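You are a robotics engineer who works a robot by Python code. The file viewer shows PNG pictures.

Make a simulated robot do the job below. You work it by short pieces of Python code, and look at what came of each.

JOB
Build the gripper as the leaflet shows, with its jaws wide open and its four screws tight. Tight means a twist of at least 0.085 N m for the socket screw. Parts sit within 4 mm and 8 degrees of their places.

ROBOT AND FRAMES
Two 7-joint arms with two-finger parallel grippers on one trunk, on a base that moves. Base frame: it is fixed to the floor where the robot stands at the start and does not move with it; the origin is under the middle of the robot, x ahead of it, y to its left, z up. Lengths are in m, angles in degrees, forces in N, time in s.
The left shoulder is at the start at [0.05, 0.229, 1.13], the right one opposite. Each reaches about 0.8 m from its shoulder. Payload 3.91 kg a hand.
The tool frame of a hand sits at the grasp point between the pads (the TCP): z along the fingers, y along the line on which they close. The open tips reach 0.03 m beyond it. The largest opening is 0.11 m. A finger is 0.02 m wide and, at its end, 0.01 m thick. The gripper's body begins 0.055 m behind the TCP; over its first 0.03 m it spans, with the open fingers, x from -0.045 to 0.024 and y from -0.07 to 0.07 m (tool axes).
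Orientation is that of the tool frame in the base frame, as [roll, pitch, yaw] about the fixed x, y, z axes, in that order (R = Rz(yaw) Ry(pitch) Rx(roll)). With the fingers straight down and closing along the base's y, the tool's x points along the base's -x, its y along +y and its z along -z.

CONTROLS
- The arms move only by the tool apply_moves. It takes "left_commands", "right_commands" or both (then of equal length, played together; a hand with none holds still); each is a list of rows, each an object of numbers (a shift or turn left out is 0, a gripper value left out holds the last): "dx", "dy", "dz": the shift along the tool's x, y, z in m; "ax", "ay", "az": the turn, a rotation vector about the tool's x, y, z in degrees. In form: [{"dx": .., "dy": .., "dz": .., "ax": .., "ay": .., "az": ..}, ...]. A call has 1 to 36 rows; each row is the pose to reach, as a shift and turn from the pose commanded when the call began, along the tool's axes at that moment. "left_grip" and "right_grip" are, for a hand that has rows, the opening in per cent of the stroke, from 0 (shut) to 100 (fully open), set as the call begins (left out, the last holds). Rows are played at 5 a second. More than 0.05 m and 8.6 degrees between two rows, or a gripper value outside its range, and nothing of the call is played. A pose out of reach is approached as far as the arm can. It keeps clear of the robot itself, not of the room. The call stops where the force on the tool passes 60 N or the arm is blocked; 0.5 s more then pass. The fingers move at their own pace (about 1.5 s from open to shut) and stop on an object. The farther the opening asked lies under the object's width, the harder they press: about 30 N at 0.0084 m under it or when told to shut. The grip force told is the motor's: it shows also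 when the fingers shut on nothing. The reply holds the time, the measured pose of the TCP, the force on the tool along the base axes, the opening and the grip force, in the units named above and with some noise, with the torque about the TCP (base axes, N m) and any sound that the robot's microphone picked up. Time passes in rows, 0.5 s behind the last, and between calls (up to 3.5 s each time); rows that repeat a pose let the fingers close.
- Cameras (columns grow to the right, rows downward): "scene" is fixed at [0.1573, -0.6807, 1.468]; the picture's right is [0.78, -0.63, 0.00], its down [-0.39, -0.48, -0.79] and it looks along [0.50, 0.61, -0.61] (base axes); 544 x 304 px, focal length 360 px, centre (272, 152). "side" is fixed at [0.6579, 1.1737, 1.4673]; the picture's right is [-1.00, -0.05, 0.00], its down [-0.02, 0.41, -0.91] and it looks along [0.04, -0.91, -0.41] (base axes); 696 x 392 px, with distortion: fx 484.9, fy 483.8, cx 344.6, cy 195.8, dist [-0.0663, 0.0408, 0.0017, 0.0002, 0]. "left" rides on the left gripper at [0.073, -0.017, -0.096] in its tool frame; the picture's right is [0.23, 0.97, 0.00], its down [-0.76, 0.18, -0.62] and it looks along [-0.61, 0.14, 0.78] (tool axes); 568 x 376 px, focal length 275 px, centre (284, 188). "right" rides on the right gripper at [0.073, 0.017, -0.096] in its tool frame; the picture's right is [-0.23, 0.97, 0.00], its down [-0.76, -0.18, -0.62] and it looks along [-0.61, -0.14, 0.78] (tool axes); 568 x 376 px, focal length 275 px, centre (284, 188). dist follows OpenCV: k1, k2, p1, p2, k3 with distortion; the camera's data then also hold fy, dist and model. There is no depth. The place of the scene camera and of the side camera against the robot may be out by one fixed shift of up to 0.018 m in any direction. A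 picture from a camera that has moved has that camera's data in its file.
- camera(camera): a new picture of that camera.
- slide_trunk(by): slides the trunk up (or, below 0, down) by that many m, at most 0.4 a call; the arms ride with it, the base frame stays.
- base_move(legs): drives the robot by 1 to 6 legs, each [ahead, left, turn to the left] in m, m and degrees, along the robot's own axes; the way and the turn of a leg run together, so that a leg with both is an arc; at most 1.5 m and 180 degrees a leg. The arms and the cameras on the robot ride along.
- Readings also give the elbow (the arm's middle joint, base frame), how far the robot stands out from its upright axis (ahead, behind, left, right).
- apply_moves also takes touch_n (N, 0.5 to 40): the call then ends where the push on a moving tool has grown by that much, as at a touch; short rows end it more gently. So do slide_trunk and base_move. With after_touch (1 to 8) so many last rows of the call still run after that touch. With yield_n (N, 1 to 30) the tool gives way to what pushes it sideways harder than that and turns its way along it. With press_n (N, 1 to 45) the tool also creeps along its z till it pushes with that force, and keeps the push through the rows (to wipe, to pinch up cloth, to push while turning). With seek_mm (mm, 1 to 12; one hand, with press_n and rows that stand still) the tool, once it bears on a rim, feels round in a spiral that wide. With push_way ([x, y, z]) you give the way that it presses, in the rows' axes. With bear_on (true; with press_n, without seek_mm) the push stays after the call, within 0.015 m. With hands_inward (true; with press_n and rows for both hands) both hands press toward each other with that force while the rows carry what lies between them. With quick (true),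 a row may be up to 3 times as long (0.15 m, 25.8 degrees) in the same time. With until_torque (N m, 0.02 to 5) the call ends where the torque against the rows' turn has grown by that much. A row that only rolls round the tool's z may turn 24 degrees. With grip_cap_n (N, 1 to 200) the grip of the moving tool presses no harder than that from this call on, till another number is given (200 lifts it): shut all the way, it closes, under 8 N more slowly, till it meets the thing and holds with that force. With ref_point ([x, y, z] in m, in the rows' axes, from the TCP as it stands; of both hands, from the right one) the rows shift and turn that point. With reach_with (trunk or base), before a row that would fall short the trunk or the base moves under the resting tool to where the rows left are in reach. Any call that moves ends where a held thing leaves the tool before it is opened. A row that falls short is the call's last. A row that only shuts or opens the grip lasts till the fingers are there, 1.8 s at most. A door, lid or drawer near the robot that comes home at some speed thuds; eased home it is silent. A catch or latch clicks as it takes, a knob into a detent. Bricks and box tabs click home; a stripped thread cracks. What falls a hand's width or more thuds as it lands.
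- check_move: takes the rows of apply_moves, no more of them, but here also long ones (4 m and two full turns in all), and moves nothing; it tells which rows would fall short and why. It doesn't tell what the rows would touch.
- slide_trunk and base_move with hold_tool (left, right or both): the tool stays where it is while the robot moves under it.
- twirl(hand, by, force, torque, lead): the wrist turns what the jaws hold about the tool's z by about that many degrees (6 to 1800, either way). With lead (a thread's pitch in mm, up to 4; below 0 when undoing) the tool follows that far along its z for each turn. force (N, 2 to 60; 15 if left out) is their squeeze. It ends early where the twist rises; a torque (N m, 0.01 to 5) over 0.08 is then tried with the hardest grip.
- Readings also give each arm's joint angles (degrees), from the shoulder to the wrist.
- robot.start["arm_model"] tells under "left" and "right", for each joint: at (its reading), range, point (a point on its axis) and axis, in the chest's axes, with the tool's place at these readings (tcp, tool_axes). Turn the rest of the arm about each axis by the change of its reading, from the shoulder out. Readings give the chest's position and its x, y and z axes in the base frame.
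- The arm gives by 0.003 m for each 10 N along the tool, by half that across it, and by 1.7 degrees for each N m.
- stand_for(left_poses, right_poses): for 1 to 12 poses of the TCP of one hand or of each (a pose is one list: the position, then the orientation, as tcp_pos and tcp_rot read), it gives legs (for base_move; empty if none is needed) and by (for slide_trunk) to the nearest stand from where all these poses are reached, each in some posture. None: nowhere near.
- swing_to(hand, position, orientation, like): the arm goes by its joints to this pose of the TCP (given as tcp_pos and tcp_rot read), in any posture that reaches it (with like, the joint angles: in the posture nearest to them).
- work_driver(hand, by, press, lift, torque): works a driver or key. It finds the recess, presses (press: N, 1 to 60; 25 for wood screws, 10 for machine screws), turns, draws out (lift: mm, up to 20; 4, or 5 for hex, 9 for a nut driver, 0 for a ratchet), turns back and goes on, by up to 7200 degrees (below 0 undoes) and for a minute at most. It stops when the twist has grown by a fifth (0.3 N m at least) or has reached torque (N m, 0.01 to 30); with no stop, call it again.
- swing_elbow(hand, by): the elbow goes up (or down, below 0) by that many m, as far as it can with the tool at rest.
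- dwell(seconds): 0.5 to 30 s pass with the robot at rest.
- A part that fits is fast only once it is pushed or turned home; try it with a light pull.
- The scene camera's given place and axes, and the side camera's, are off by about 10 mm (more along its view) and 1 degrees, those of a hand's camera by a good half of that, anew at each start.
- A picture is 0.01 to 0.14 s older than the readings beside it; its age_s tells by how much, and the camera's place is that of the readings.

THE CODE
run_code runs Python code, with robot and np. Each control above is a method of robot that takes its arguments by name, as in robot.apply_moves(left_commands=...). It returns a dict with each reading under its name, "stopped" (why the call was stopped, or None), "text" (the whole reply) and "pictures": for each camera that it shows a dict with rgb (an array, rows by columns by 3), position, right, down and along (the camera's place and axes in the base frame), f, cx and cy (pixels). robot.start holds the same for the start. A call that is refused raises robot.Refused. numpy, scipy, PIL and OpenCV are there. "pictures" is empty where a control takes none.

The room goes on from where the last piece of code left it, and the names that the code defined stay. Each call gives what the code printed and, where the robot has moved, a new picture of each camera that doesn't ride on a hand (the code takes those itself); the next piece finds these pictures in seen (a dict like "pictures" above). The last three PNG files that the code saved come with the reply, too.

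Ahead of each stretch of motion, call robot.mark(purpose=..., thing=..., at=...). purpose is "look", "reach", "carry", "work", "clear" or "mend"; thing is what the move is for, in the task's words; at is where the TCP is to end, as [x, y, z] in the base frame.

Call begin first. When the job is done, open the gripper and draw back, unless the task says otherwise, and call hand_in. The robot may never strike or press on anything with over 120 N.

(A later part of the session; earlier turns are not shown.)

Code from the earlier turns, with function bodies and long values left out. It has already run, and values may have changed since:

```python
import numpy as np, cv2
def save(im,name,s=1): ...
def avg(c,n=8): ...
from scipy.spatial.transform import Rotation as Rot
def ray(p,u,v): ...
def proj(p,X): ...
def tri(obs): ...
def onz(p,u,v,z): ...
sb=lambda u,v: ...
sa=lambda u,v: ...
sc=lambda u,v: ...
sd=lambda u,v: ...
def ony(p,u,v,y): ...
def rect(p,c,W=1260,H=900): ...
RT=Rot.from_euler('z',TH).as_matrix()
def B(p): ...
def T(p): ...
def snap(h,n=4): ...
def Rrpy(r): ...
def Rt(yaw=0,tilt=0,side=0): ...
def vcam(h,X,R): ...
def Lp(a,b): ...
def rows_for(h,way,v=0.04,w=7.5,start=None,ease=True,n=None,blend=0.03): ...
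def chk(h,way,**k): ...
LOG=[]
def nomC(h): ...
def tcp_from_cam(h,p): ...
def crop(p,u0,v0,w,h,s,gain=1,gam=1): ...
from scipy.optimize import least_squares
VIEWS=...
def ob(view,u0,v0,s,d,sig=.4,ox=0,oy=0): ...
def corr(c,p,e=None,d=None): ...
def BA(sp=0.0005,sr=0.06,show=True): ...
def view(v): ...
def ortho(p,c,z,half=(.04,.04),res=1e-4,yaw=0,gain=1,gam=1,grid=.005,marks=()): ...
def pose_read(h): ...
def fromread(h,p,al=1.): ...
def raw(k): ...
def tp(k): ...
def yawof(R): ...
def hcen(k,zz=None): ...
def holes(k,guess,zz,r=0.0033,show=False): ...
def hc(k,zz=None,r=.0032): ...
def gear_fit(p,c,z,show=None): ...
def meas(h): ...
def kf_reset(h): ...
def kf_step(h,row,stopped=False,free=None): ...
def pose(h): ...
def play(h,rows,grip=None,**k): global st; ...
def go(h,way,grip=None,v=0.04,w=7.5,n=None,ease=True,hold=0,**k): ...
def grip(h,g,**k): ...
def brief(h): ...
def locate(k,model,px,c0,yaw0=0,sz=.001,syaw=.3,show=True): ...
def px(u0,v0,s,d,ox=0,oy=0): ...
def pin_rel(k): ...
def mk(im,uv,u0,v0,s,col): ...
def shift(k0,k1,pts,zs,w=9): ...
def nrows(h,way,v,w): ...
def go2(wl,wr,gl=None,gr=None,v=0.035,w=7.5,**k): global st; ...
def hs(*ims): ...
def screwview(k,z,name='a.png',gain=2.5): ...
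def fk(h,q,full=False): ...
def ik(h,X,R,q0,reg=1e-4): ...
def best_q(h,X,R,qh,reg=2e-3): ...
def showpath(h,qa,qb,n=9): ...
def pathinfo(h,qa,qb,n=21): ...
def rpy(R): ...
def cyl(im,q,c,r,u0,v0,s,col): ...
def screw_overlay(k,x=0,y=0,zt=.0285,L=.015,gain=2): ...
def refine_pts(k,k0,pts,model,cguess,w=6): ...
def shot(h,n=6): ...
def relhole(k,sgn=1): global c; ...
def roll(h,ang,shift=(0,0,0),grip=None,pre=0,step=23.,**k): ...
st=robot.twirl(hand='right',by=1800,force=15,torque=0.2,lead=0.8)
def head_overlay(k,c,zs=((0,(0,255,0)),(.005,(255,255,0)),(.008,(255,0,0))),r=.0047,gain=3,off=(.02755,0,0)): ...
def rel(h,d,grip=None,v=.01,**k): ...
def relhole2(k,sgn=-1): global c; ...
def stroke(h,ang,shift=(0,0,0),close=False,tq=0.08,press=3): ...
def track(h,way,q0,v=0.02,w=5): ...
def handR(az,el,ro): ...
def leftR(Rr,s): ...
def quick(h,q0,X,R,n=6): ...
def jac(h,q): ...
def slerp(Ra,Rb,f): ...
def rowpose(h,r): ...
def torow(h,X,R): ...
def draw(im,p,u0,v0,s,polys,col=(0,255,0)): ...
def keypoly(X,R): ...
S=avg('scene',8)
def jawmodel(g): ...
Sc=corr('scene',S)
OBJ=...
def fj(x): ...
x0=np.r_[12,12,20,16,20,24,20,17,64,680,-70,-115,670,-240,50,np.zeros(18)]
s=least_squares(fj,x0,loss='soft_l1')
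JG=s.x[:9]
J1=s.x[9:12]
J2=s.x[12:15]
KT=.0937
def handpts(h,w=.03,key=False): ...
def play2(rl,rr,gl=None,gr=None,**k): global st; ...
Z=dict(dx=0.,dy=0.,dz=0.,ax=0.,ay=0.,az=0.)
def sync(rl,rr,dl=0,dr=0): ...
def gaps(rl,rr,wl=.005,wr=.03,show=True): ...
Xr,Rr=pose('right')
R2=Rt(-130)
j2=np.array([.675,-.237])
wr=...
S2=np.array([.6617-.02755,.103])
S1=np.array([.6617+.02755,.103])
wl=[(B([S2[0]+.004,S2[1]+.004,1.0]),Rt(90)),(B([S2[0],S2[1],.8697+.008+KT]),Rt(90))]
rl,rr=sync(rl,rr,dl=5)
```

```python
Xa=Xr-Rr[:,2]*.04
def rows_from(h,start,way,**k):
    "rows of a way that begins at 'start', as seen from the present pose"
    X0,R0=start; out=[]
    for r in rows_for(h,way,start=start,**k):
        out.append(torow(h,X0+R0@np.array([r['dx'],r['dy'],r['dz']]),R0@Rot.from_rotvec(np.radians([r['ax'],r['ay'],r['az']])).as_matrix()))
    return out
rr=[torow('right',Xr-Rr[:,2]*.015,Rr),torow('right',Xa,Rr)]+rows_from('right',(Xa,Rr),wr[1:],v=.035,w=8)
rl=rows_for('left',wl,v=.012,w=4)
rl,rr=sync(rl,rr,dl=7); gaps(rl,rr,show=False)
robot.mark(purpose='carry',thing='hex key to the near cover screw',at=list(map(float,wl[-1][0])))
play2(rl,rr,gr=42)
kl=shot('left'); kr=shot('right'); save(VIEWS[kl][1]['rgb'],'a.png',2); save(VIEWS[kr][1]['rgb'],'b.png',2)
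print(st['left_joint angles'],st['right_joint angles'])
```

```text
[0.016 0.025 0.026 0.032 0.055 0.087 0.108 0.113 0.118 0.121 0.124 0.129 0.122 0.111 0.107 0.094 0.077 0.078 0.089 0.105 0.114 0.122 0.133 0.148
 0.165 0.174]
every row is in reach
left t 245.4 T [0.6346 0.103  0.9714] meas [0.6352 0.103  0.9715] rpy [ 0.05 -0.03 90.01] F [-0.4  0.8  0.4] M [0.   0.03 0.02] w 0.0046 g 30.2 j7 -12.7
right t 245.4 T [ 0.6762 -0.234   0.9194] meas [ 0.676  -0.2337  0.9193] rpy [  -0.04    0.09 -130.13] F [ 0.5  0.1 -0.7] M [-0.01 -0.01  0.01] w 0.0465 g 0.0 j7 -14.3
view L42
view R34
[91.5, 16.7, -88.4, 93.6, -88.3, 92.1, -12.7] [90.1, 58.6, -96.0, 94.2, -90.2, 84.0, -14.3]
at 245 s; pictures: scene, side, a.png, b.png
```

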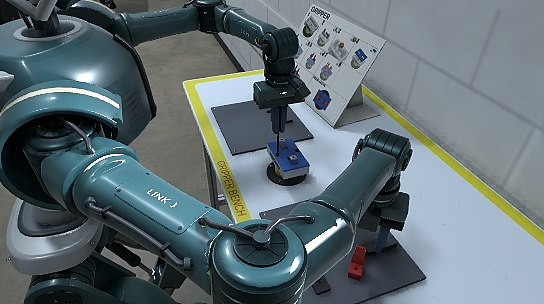

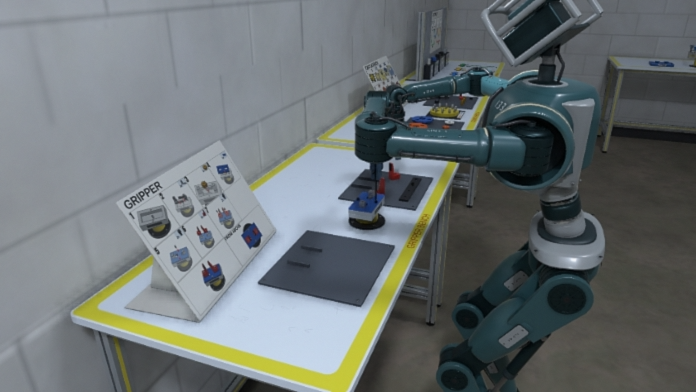

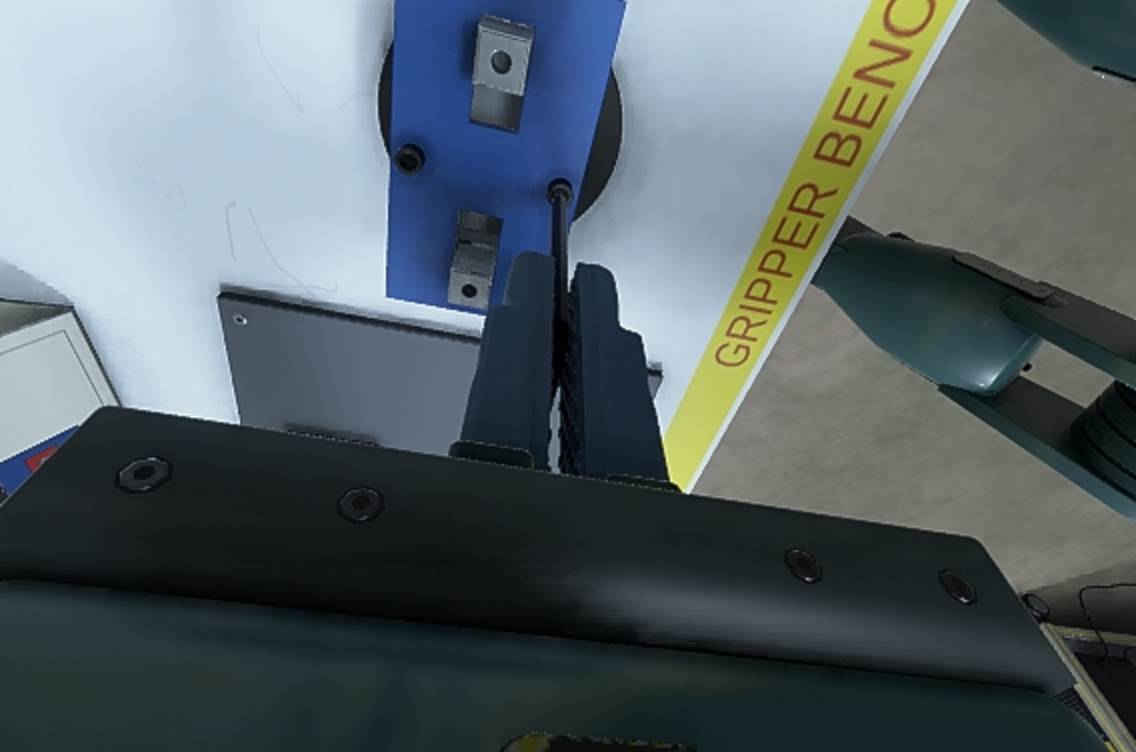

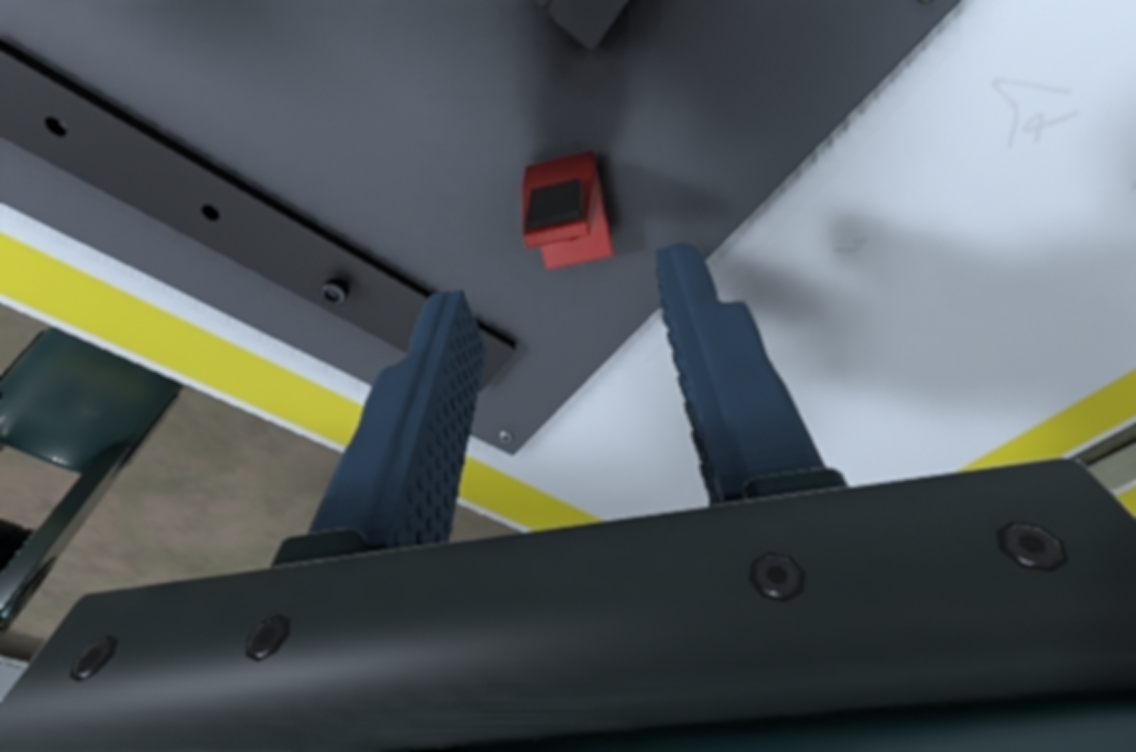

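```python
def circ(c,r,R=np.eye(3),n=24): return np.array([c+R@[r*np.cos(t),r*np.sin(t),0] for t in np.linspace(0,2*np.pi,n+1)])
def lpose(): 
    Xm=meas('left')[0]; Xk,Rk=pose('left'); return Xm+.25*(Xk-Xm),Rk
def keyview(k,zhead,box=(255,72,50,50),s=14,gain=2.2,gam=.7,kt=None):
    p=raw(k); X,R=lpose(); tip=X+R[:,2]*(kt or KT); under=tip+R[:,2]*(tip[2]-zhead)
    im=crop(p,*box,s,gain=gain,gam=gam); im0=im.copy()
    draw(im,p,box[0],box[1],s,[circ(tip,.0023,R)],(255,0,0)); draw(im,p,box[0],box[1],s,[circ(under,.0045),circ(under,.0023)],(0,255,0))
    print('tip',T(tip),'under',T(under)); return np.hstack([im0,im])
save(keyview('L42',.8697),'a.png')
p=raw('L42'); save(ortho(p,(.6617,.1035),.8697,half=(.04,.06),res=1.2e-4,gain=1.8,gam=.8,marks=[S1,S2]),'b.png')
```

```text
tip [0.6349 0.1031 0.8778] under [0.6349 0.1031 0.8697]
at 245 s; pictures: a.png, b.png
```

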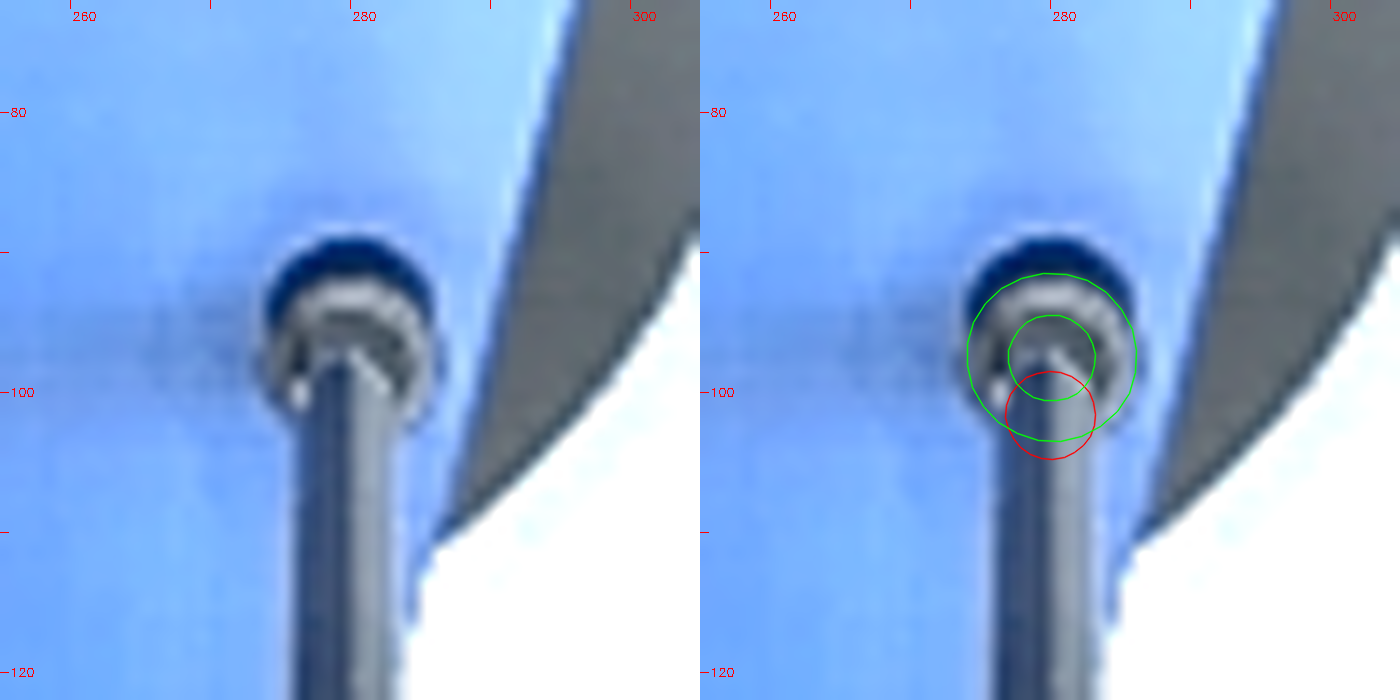

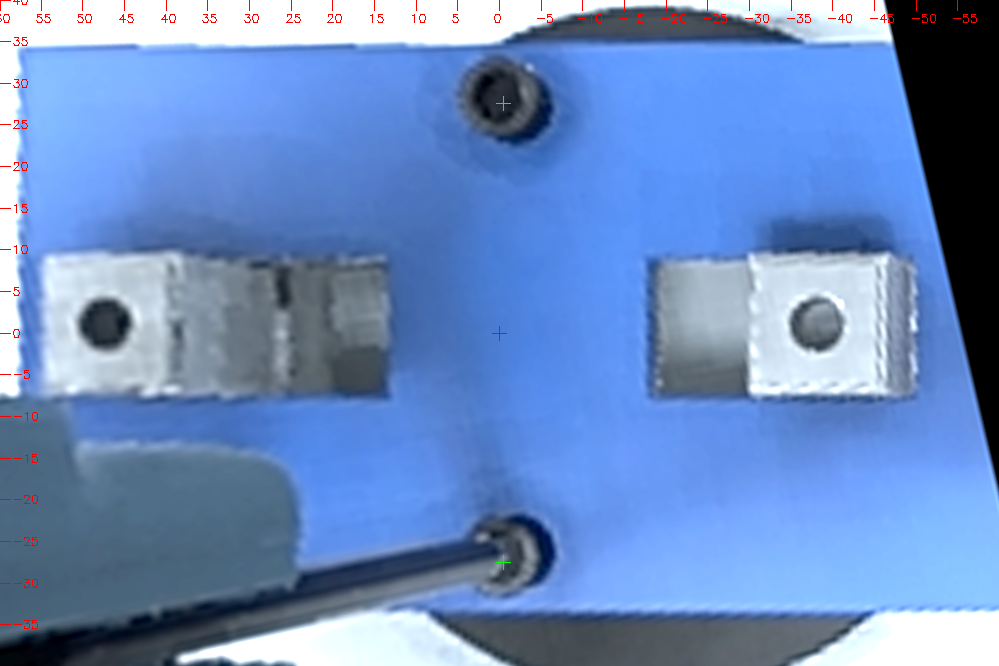

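```python
robot.mark(purpose='work',thing='near cover screw (tighten with the hex key)',at=list(map(float,B([.6349,.1031,.96]))))
st=robot.work_driver(hand='left',by=720,press=10,lift=5,torque=.17); print(st['text']); kf_reset('left'); brief('left')
kl=shot('left'); save(VIEWS[kl][1]['rgb'],'a.png',2); save(keyview(kl,.8697),'b.png')
```

```text
clock: 275.1
left_tcp_pos: [0.6342, -0.1008, 0.9625]
left_tcp_rot: [179.7, 1.2, 161.2]
left_wrist_force: [0.6, 0.4, 0.0]
left_ft_torque: [-0.03, -0.03, 0.04]
left_width: 0.0046
left_gripper_force: 29.3
left_joint angles: [90.5, 16.8, -88.6, 94.9, -90.7, 91.6, -102.1]
left_elbow: [0.6446, 0.2002, 1.1466]
right_tcp_pos: [0.5697, -0.4343, 0.9197]
right_tcp_rot: [-179.9, -0.2, 31.6]
right_wrist_force: [0.4, 0.7, -0.4]
right_ft_torque: [0.03, -0.01, 0.0]
right_width: 0.0465
right_gripper_force: 0.0
right_joint angles: [90.2, 58.6, -96.0, 94.2, -90.2, 84.0, -14.5]
right_elbow: [0.2764, -0.5011, 1.14]
trunk travel left (down, up): [-0.362, 0.141]
robot x, y, heading: [0.2152, 0.0271, -18.6]
stands out: [0.569, 0.295, 0.353, 0.547]
chest position: [0.2144, 0.0271, 1.1419]
chest axes: [[0.9482, -0.3177, 0.0001], [0.3177, 0.9482, 0.0], [-0.0001, 0.0, 1.0]]
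turned: 84.0
stopped: the twist has grown
left t 275.1 T [0.634  0.1019 0.963 ] meas [0.634  0.1019 0.963 ] rpy [ 0.31 -1.27 -0.55] F [0.4 0.6 0. ] M [-0.02 -0.04  0.04] w 0.0046 g 29.3 j7 -102.1
   ['turned: 84.0', 'stopped: the twist has grown']
view L43
tip [0.6361 0.1024 0.8693] under [0.6361 0.1024 0.8697]
at 275 s; pictures: scene, side, a.png, b.png
```

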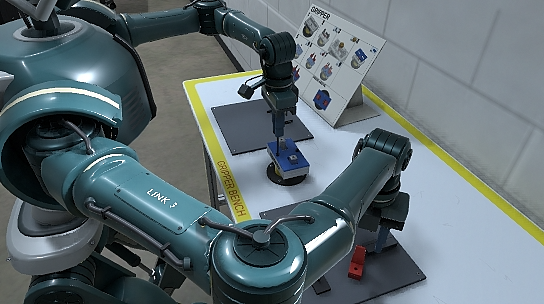

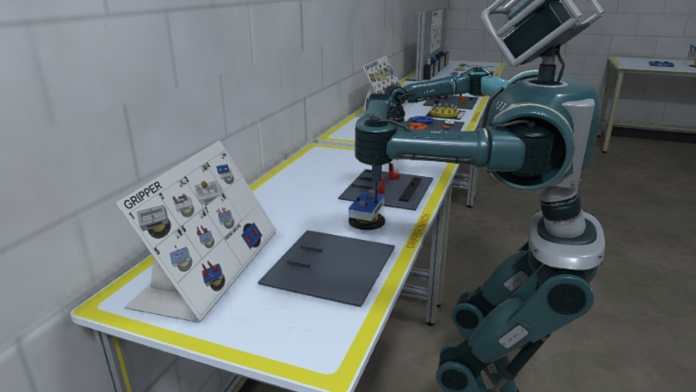

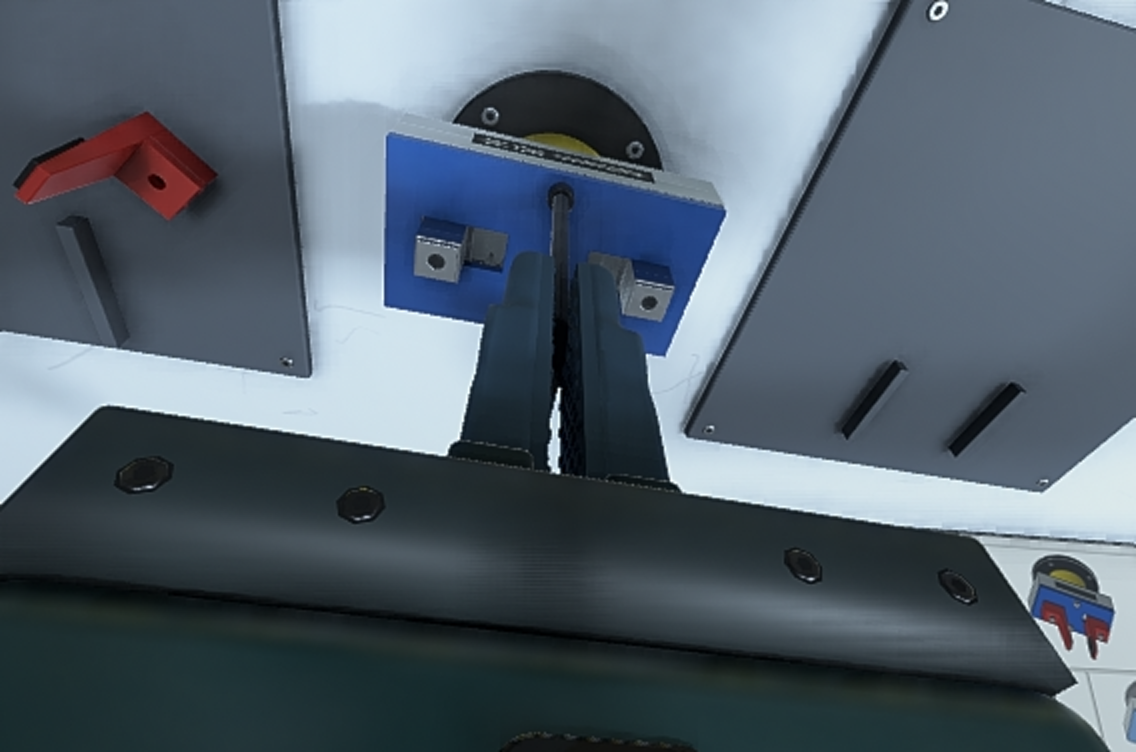

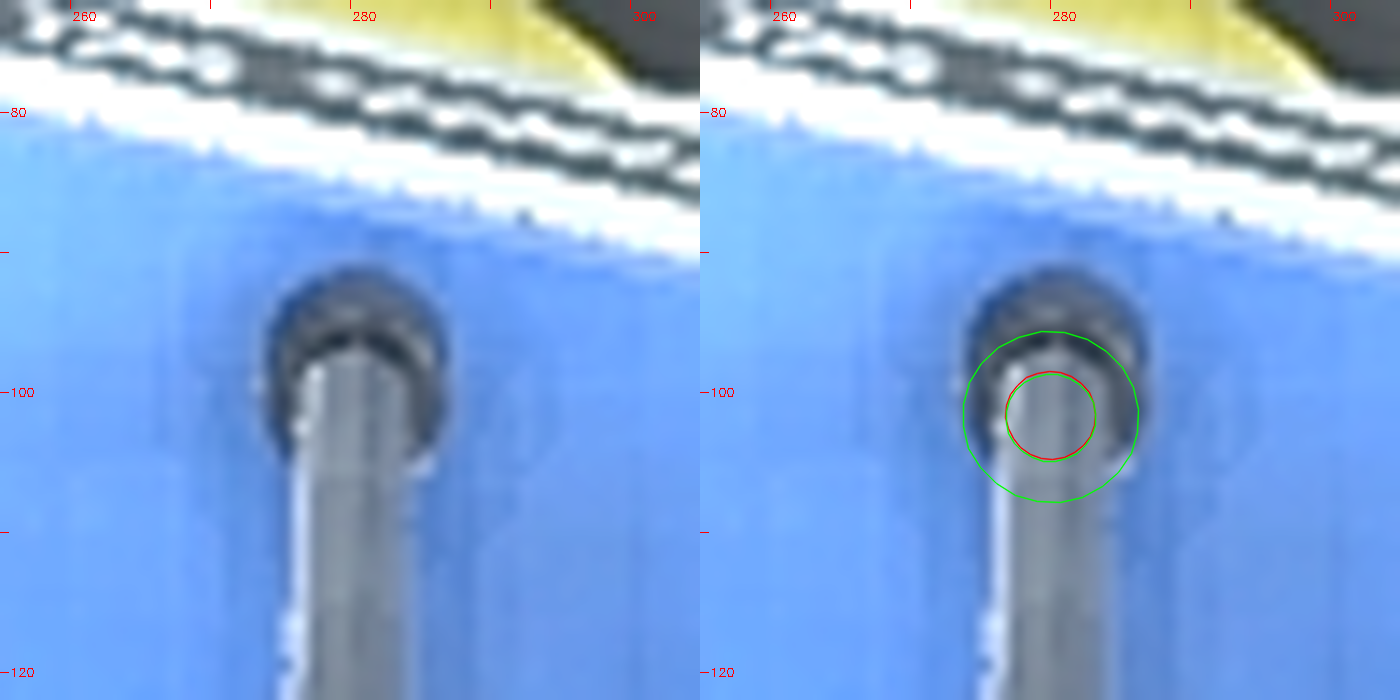

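```python
X0=meas('left')[0]
rows=[dict(az=0.)]*3+[dict(az=float(a)) for a in np.arange(1.2,24.1,1.2)]
play('left',rows,press_n=8,until_torque=.14); kf_reset('left')
print(T(meas('left')[0]-X0)); print([l for l in st['text'].split('\n') if 'left' in l or 'stop' in l or 'sound' in l or 'heard' in l])
kl=shot('left'); save(keyview(kl,.8692),'b.png')
```

```text
left t 276.8 T [0.6345 0.1021 0.963 ] meas [0.6345 0.1021 0.963 ] rpy [ 0.4  -1.39 -2.24] F [-0.2  0.9  0.1] M [-0.02  0.03  0.07] w 0.0046 g 30.2 j7 -103.9
   ['stopped in row 6 (left hand): the torque grew by the amount asked; the commanded pose is now the measured one']
[0.0005 0.0002 0.    ]
['left_tcp_pos: [0.6346, -0.1013, 0.9624]', 'left_tcp_rot: [179.6, 1.4, 159.6]', 'left_wrist_force: [0.1, 0.9, 0.1]', 'left_ft_torque: [-0.01, 0.03, 0.07]', 'left_width: 0.0046', 'left_gripper_force: 30.2', 'left_joint angles: [90.5, 16.7, -88.6, 94.8, -90.8, 91.6, -103.9]', 'left_elbow: [0.6453, 0.2009, 1.1455]', "left joints allow a turn about the tool's z of: [60.0, -280.0]", 'trunk travel left (down, up): [-0.362, 0.141]', 'stopped in row 6 (left hand): the torque grew by the amount asked; the commanded pose is now the measured one']
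view L44
tip [0.6368 0.1027 0.8694] under [0.6368 0.1027 0.8692]
at 277 s; pictures: scene, side, b.png
```

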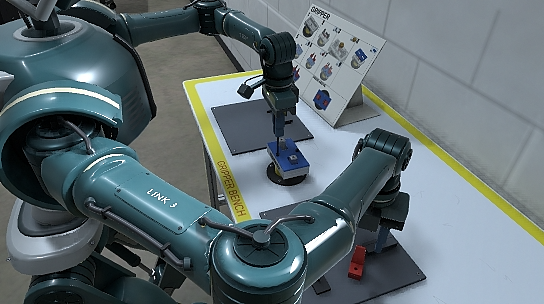

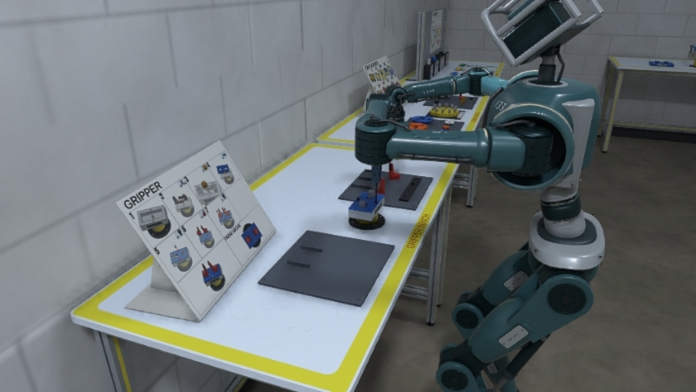

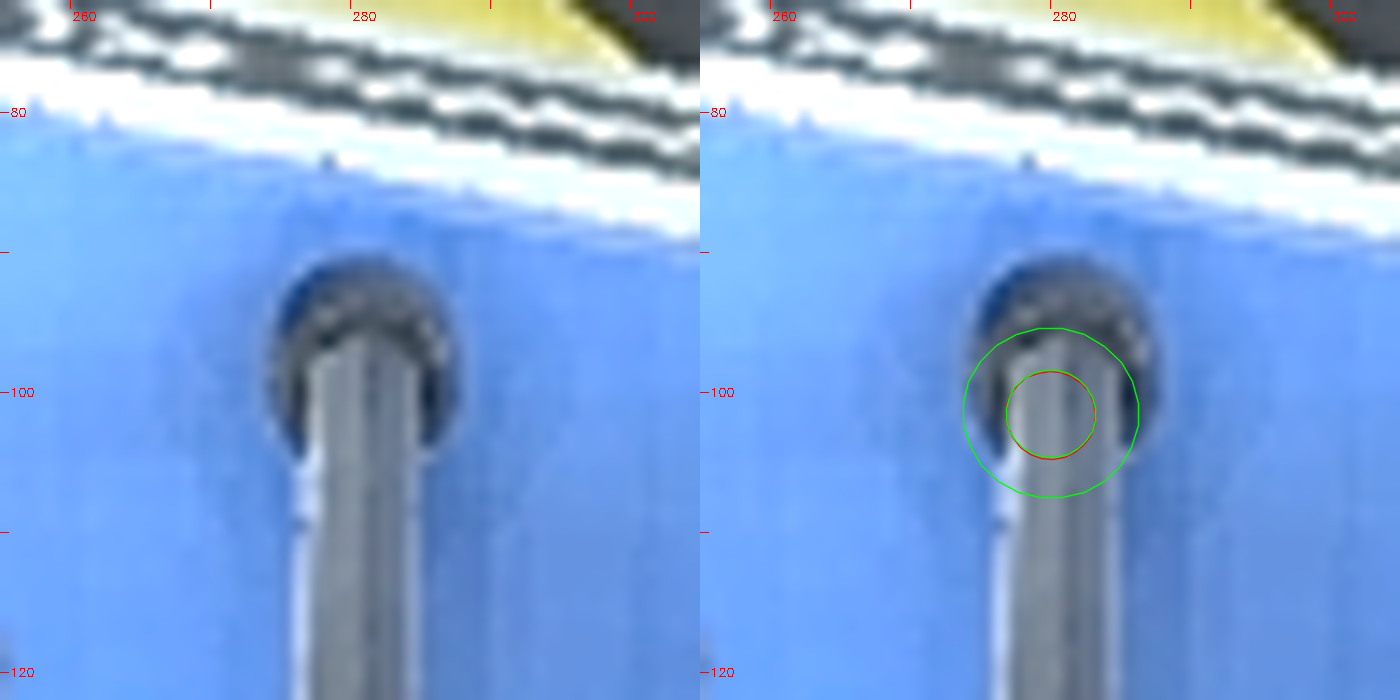

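```python
X,R=pose('left')
tgt=B([.690,.1043,.9715])
robot.mark(purpose='carry',thing='hex key to the far cover screw',at=list(map(float,tgt)))
Xa=X-R[:,2]*.011
rows=[torow('left',X-R[:,2]*.005,R),torow('left',Xa,R)]+rows_from('left',(Xa,R),[(B([.665,.1035,.978]),Rt(45)),(tgt,Rt(90))],v=.02,w=8)
print(robot.check_move(left_commands=rows)['text'])
play('left',rows)
kl=shot('left'); save(VIEWS[kl][1]['rgb'],'a.png',2); save(keyview(kl,.8692),'b.png')
```

```text
every row is in reach
left t 280.1 T [0.6903 0.1034 0.9717] meas [0.6904 0.1029 0.9719] rpy [ 0.05 -0.07 89.96] F [ 0.1 -0.9  0.1] M [ 0.01 -0.02  0.  ] w 0.0046 g 30.4 j7 -23.5
view L45
tip [0.6903 0.1031 0.8782] under [0.6903 0.1032 0.8692]
at 280 s; pictures: scene, side, a.png, b.png
```

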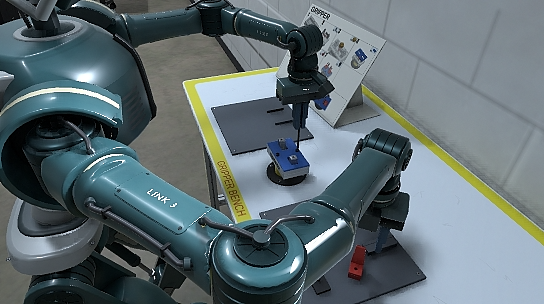

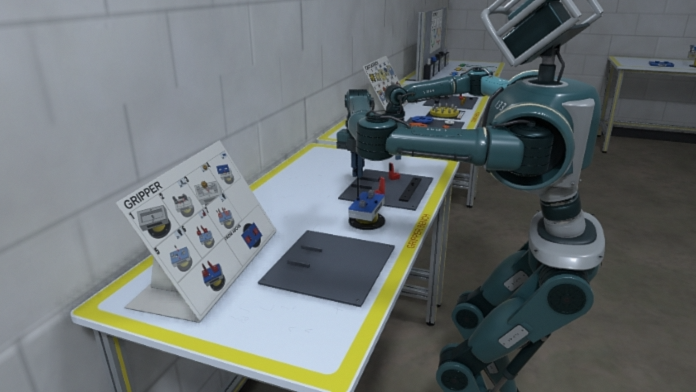

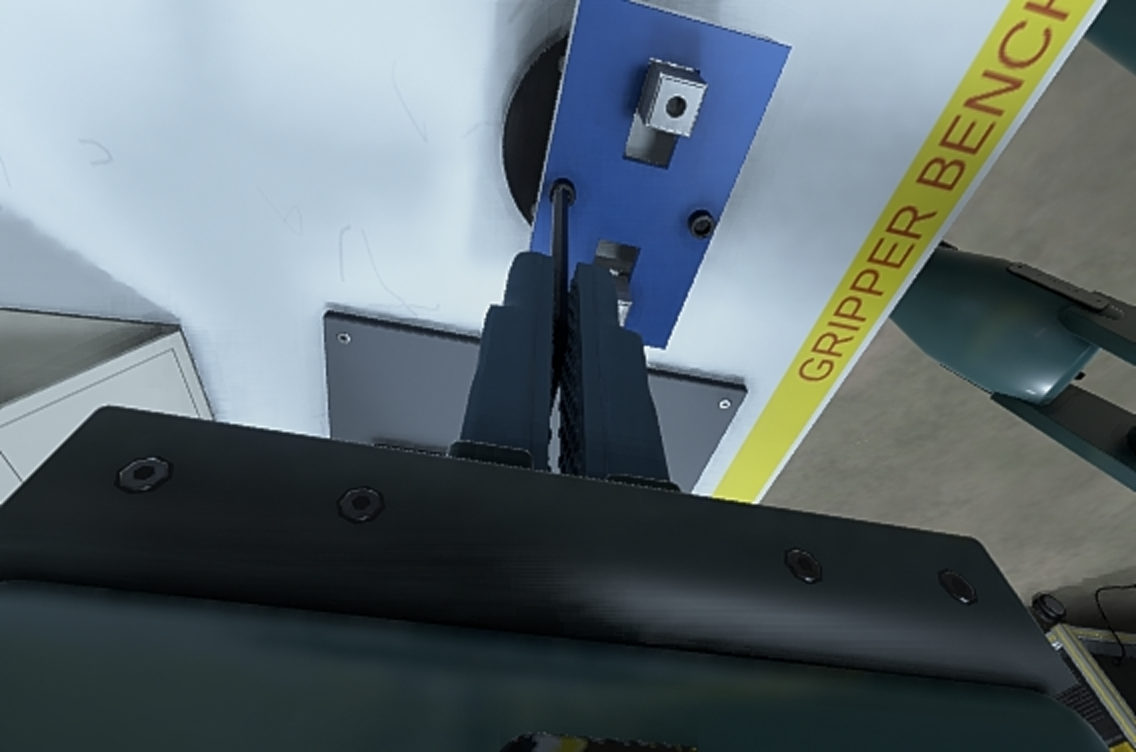

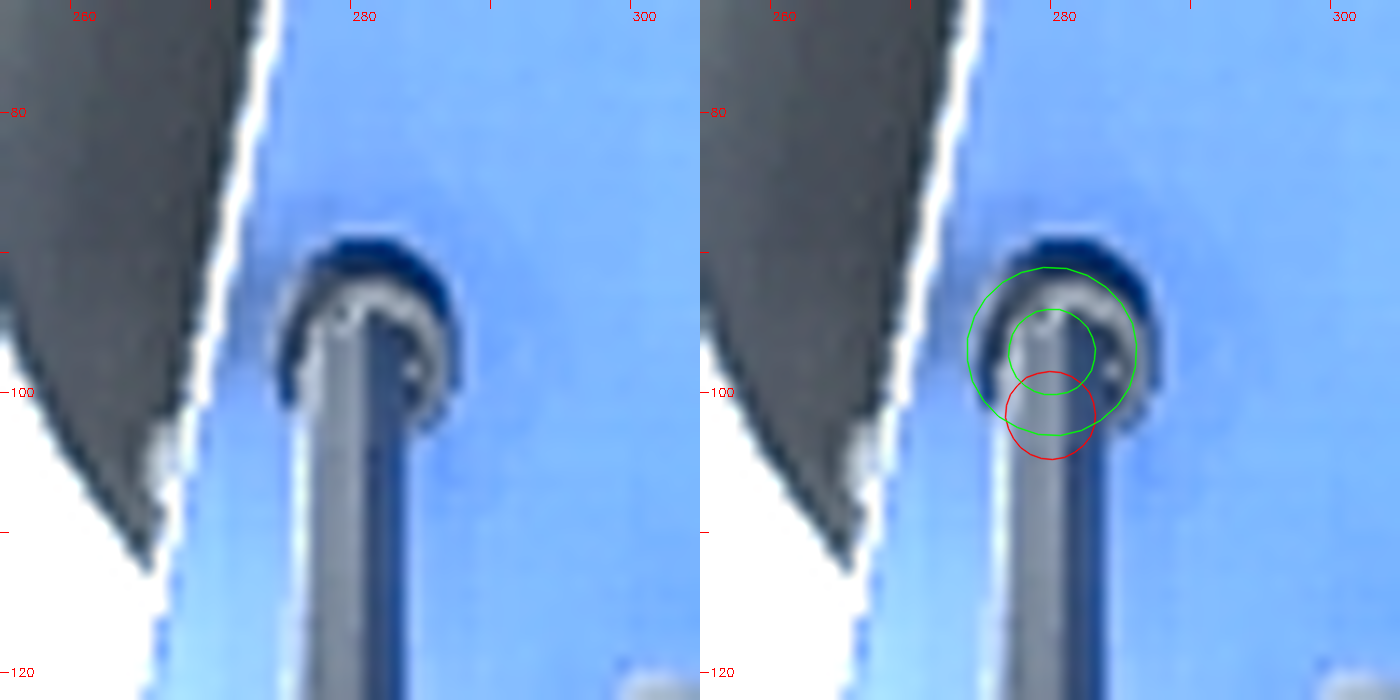

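```python
KT=.095; KX=.0027
def keyview(k,zhead,box=(255,70,50,50),s=14,gain=2.2,gam=.7):
    p=raw(k); X,R=lpose(); tip=X+R@np.array([KX,0,KT]); under=tip.copy(); under[2]=zhead
    im=crop(p,*box,s,gain=gain,gam=gam); im0=im.copy()
    draw(im,p,box[0],box[1],s,[circ(tip,.0028,R,6)],(255,0,0)); draw(im,p,box[0],box[1],s,[circ(under,.0047),circ(under,.0028)],(0,255,0))
    print('tip',T(tip),'under',T(under)); return np.hstack([im0,im])
X,R=pose('left')
go('left',[(X+B([-.0009,.0026,-.001]),R)],v=.002)
kl=shot('left'); save(keyview(kl,.8692),'b.png')
```

```text
left t 280.7 T [0.6894 0.1062 0.9706] meas [0.6895 0.1063 0.9704] rpy [ 0.06 -0.12 89.89] F [ 0.6  0.6 -0.1] M [ 0.02 -0.   -0.02] w 0.0046 g 29.6 j7 -23.6
view L46
tip [0.6894 0.1038 0.8755] under [0.6894 0.1038 0.8692]
at 281 s; pictures: scene, side, b.png
```

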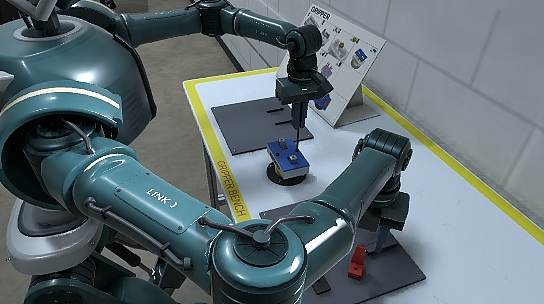

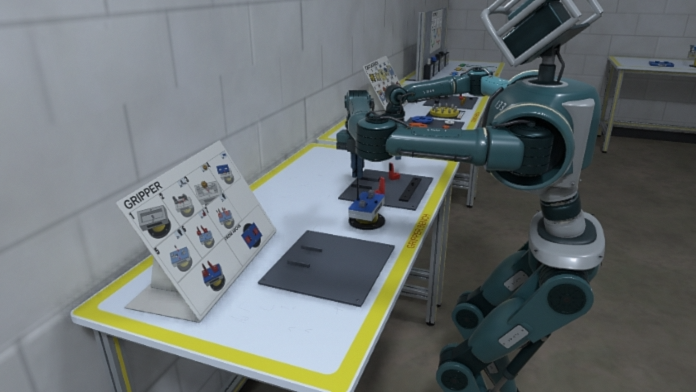

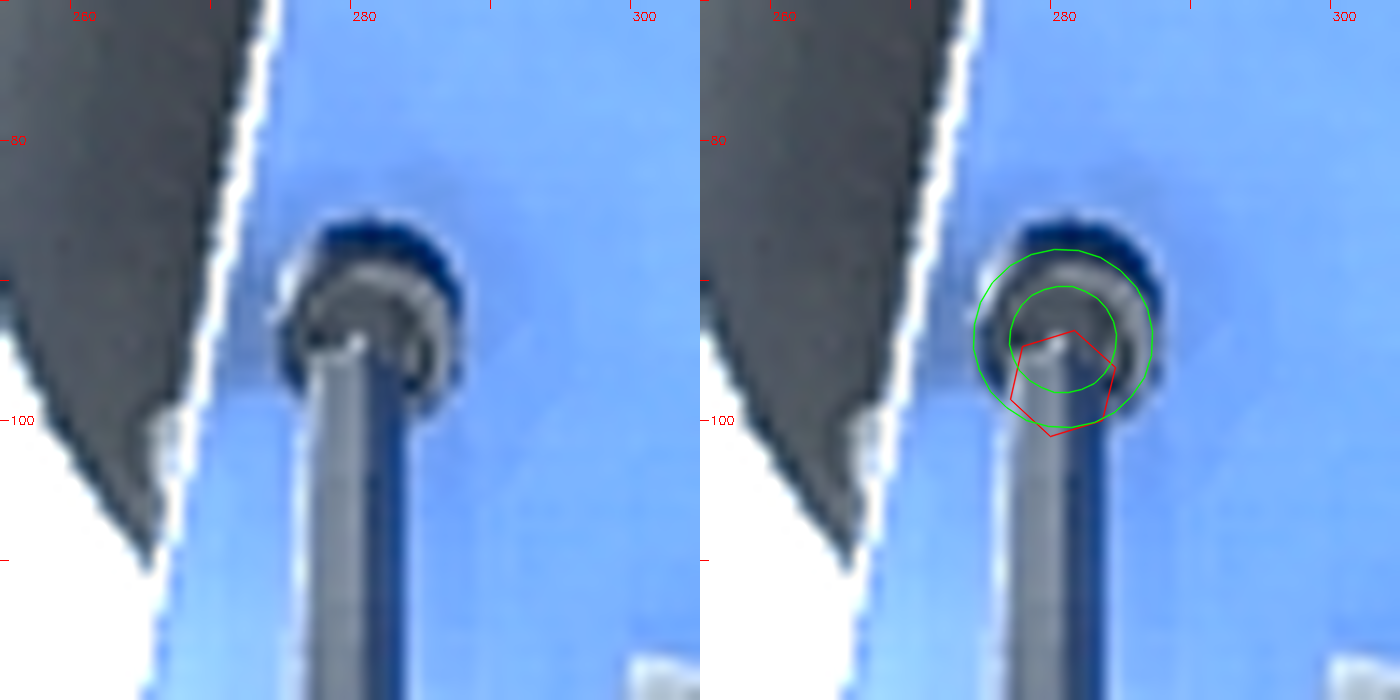

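```python
robot.mark(purpose='work',thing='far cover screw (tighten with the hex key)',at=list(map(float,B([.6894,.106,.963]))))
st=robot.work_driver(hand='left',by=360,press=10,lift=5,torque=.17); kf_reset('left'); brief('left')
kl=shot('left'); save(VIEWS[kl][1]['rgb'],'a.png',2); save(keyview(kl,.8692),'b.png')
```

```text
left t 309.4 T [0.6916 0.1041 0.9634] meas [0.6916 0.1041 0.9634] rpy [-0.13 -0.51 31.7 ] F [ 1.  -0.6  0. ] M [0.02 0.01 0.03] w 0.0046 g 29.5 j7 -81.3
   ['turned: 44.0', 'stopped: the twist has grown']
view L47
tip [0.6901 0.1029 0.8684] under [0.6901 0.1029 0.8692]
at 309 s; pictures: scene, side, a.png, b.png
```

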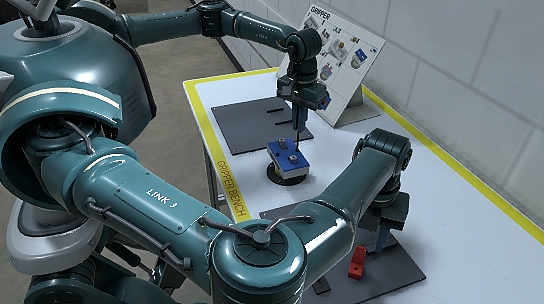

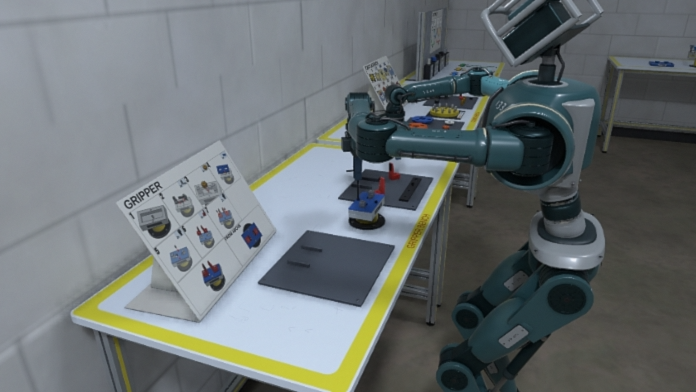

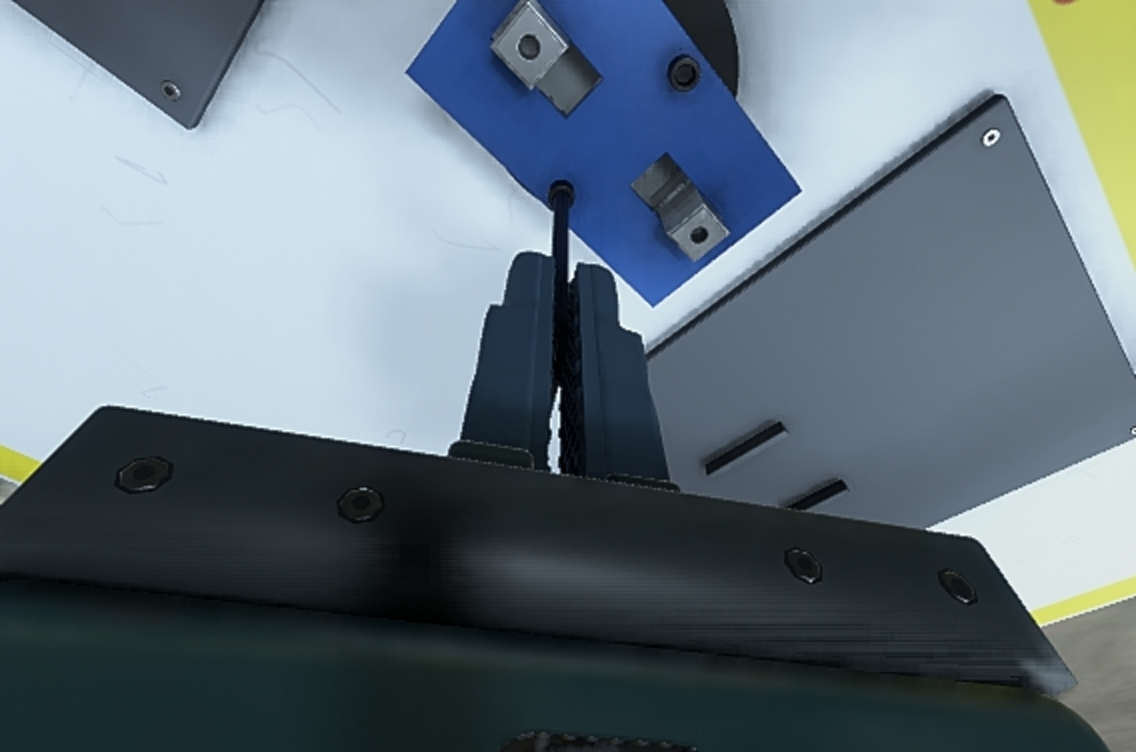

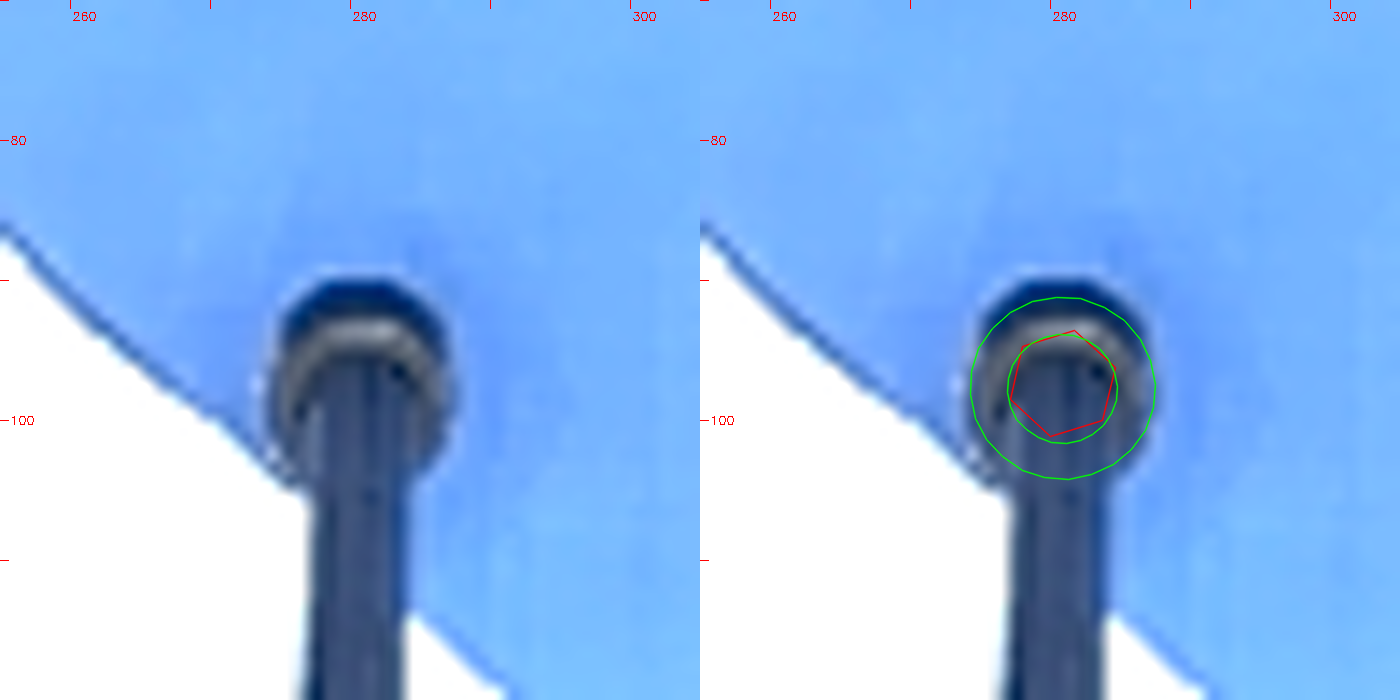

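```python
kr=shot('right'); p=raw(kr)
def jawpoly(pos,R,g=None):
    M=jawmodel(JG if g is None else g)
    ch=[['bo+','bi+','bi-','bo-','bo+'],['to+','k+','k-','to-','to+'],['tb+','tf+','tf-','tb-','tb+'],['bo+','to+'],['bo-','to-'],['k+','tb+'],['k-','tb-']]
    out=[pos+np.array([M[n] for n in c])*1e-3@R.T for c in ch]
    for s_ in '+-':
        a=np.array([M['bi'+s_],np.array(M['bi'+s_])+[0,0,M['h'][2]],M['tf'+s_]]); out.append(pos+a*1e-3@R.T)
    out.append(circ(pos+R@np.array(M['h'])*1e-3,.003,R)); return out
def Rz(a): return RT@Rot.from_euler('z',a,degrees=True).as_matrix()
im=crop(p,250,65,70,80,10,gain=1.5); im0=im.copy()
draw(im,p,250,65,10,jawpoly(B([J2[0]*1e-3,J2[1]*1e-3,.8055]),Rz(J2[2]))); save(np.hstack([im0,im]),'a.png')
```

```text
view R35
at 309 s; pictures: a.png
```

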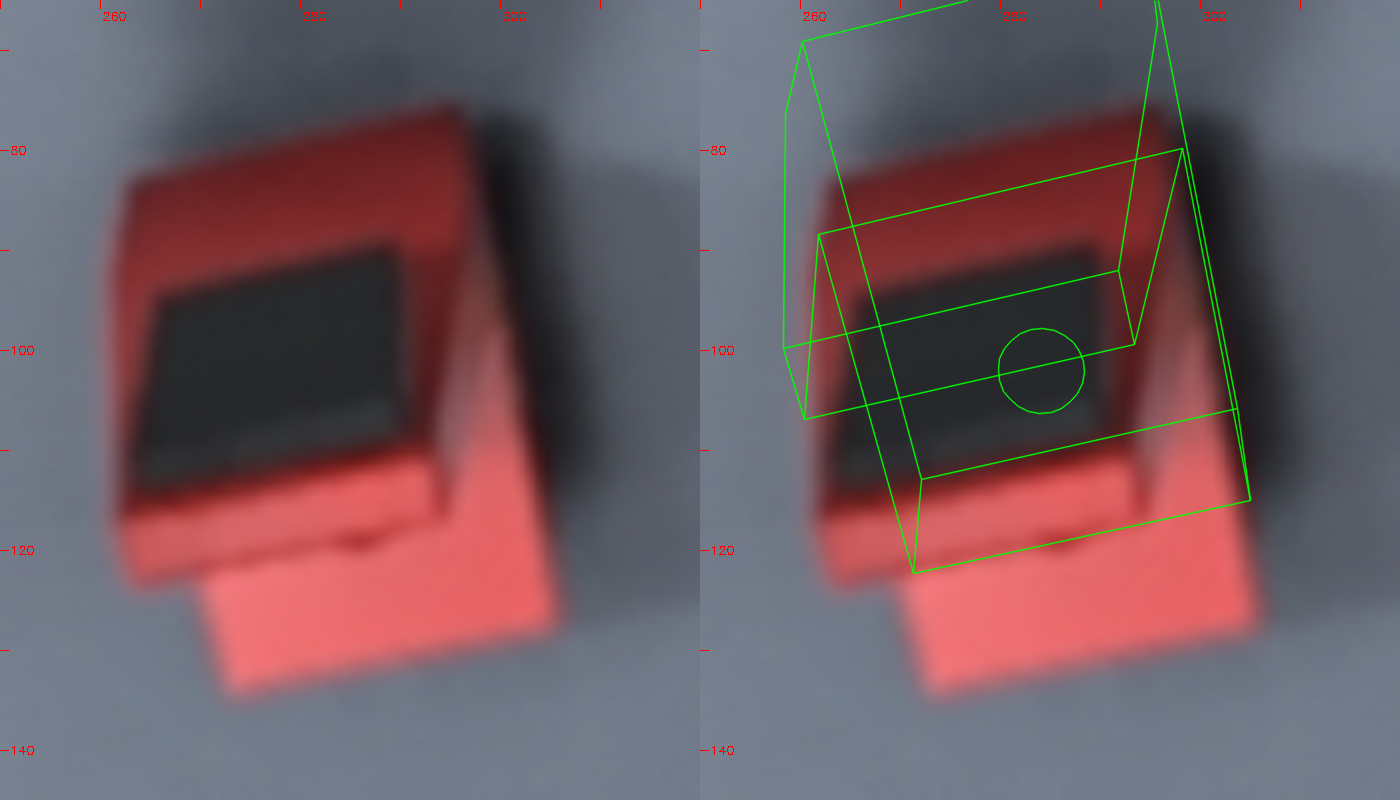

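```python
OBJ=[o for i,o in enumerate(OBJ) if i!=3]
OBJ.append((2,raw('R35'),px(250,65,10,{'bi+':(128,181),'bi-':(463,99),'to-':(565,626),'to+':(226,700),'tf+':(114,519),'tf-':(430,451),'tb+':(133,590),'tb-':(444,519)})))
save(crop(raw('L43'),0,45,120,75,10,gain=1.6),'a.png')
x0=np.r_[JG,J1,670,-241,50,np.zeros(3*len(OBJ))]
s=least_squares(fj,x0,loss='soft_l1'); print(s.x[:9].round(1),s.x[9:15].round(1),s.x[15:].reshape(-1,3).round(1),np.sqrt(np.mean(s.fun**2)))
JG=s.x[:9]; JM=jawmodel(JG); J1=s.x[9:12]; J2=s.x[12:15]; off=s.x[-3:]
p=raw('R35'); im=crop(p,250,65,70,80,10,gain=1.5)
draw(im,p,250,65,10,jawpoly(B(np.r_[J2[:2],805.5]*1e-3+off*1e-3),Rz(J2[2]))); save(im,'b.png')
p=raw('L43'); im=crop(p,0,45,120,75,10,gain=1.6); draw(im,p,0,45,10,jawpoly(B(np.r_[J1[:2],805.5]*1e-3),Rz(J1[2]))); save(im,'a.png')
```

```text
[12.7 12.6 20.6 17.1 21.1 25.1 17.9 17.  62.3] [ 683.6  -67.1 -131.2  669.5 -242.3   50.2] [[ 0.9  0.8 -0.8]
 [-0.6 -0.1  0.4]
 [-0.2 -0.9  0.3]
 [ 1.3  0.8  1.3]
 [ 0.7  0.8  1.4]
 [-0.2 -0.1  0.1]] 0.7510077982276717
at 309 s; pictures: b.png, a.png
```

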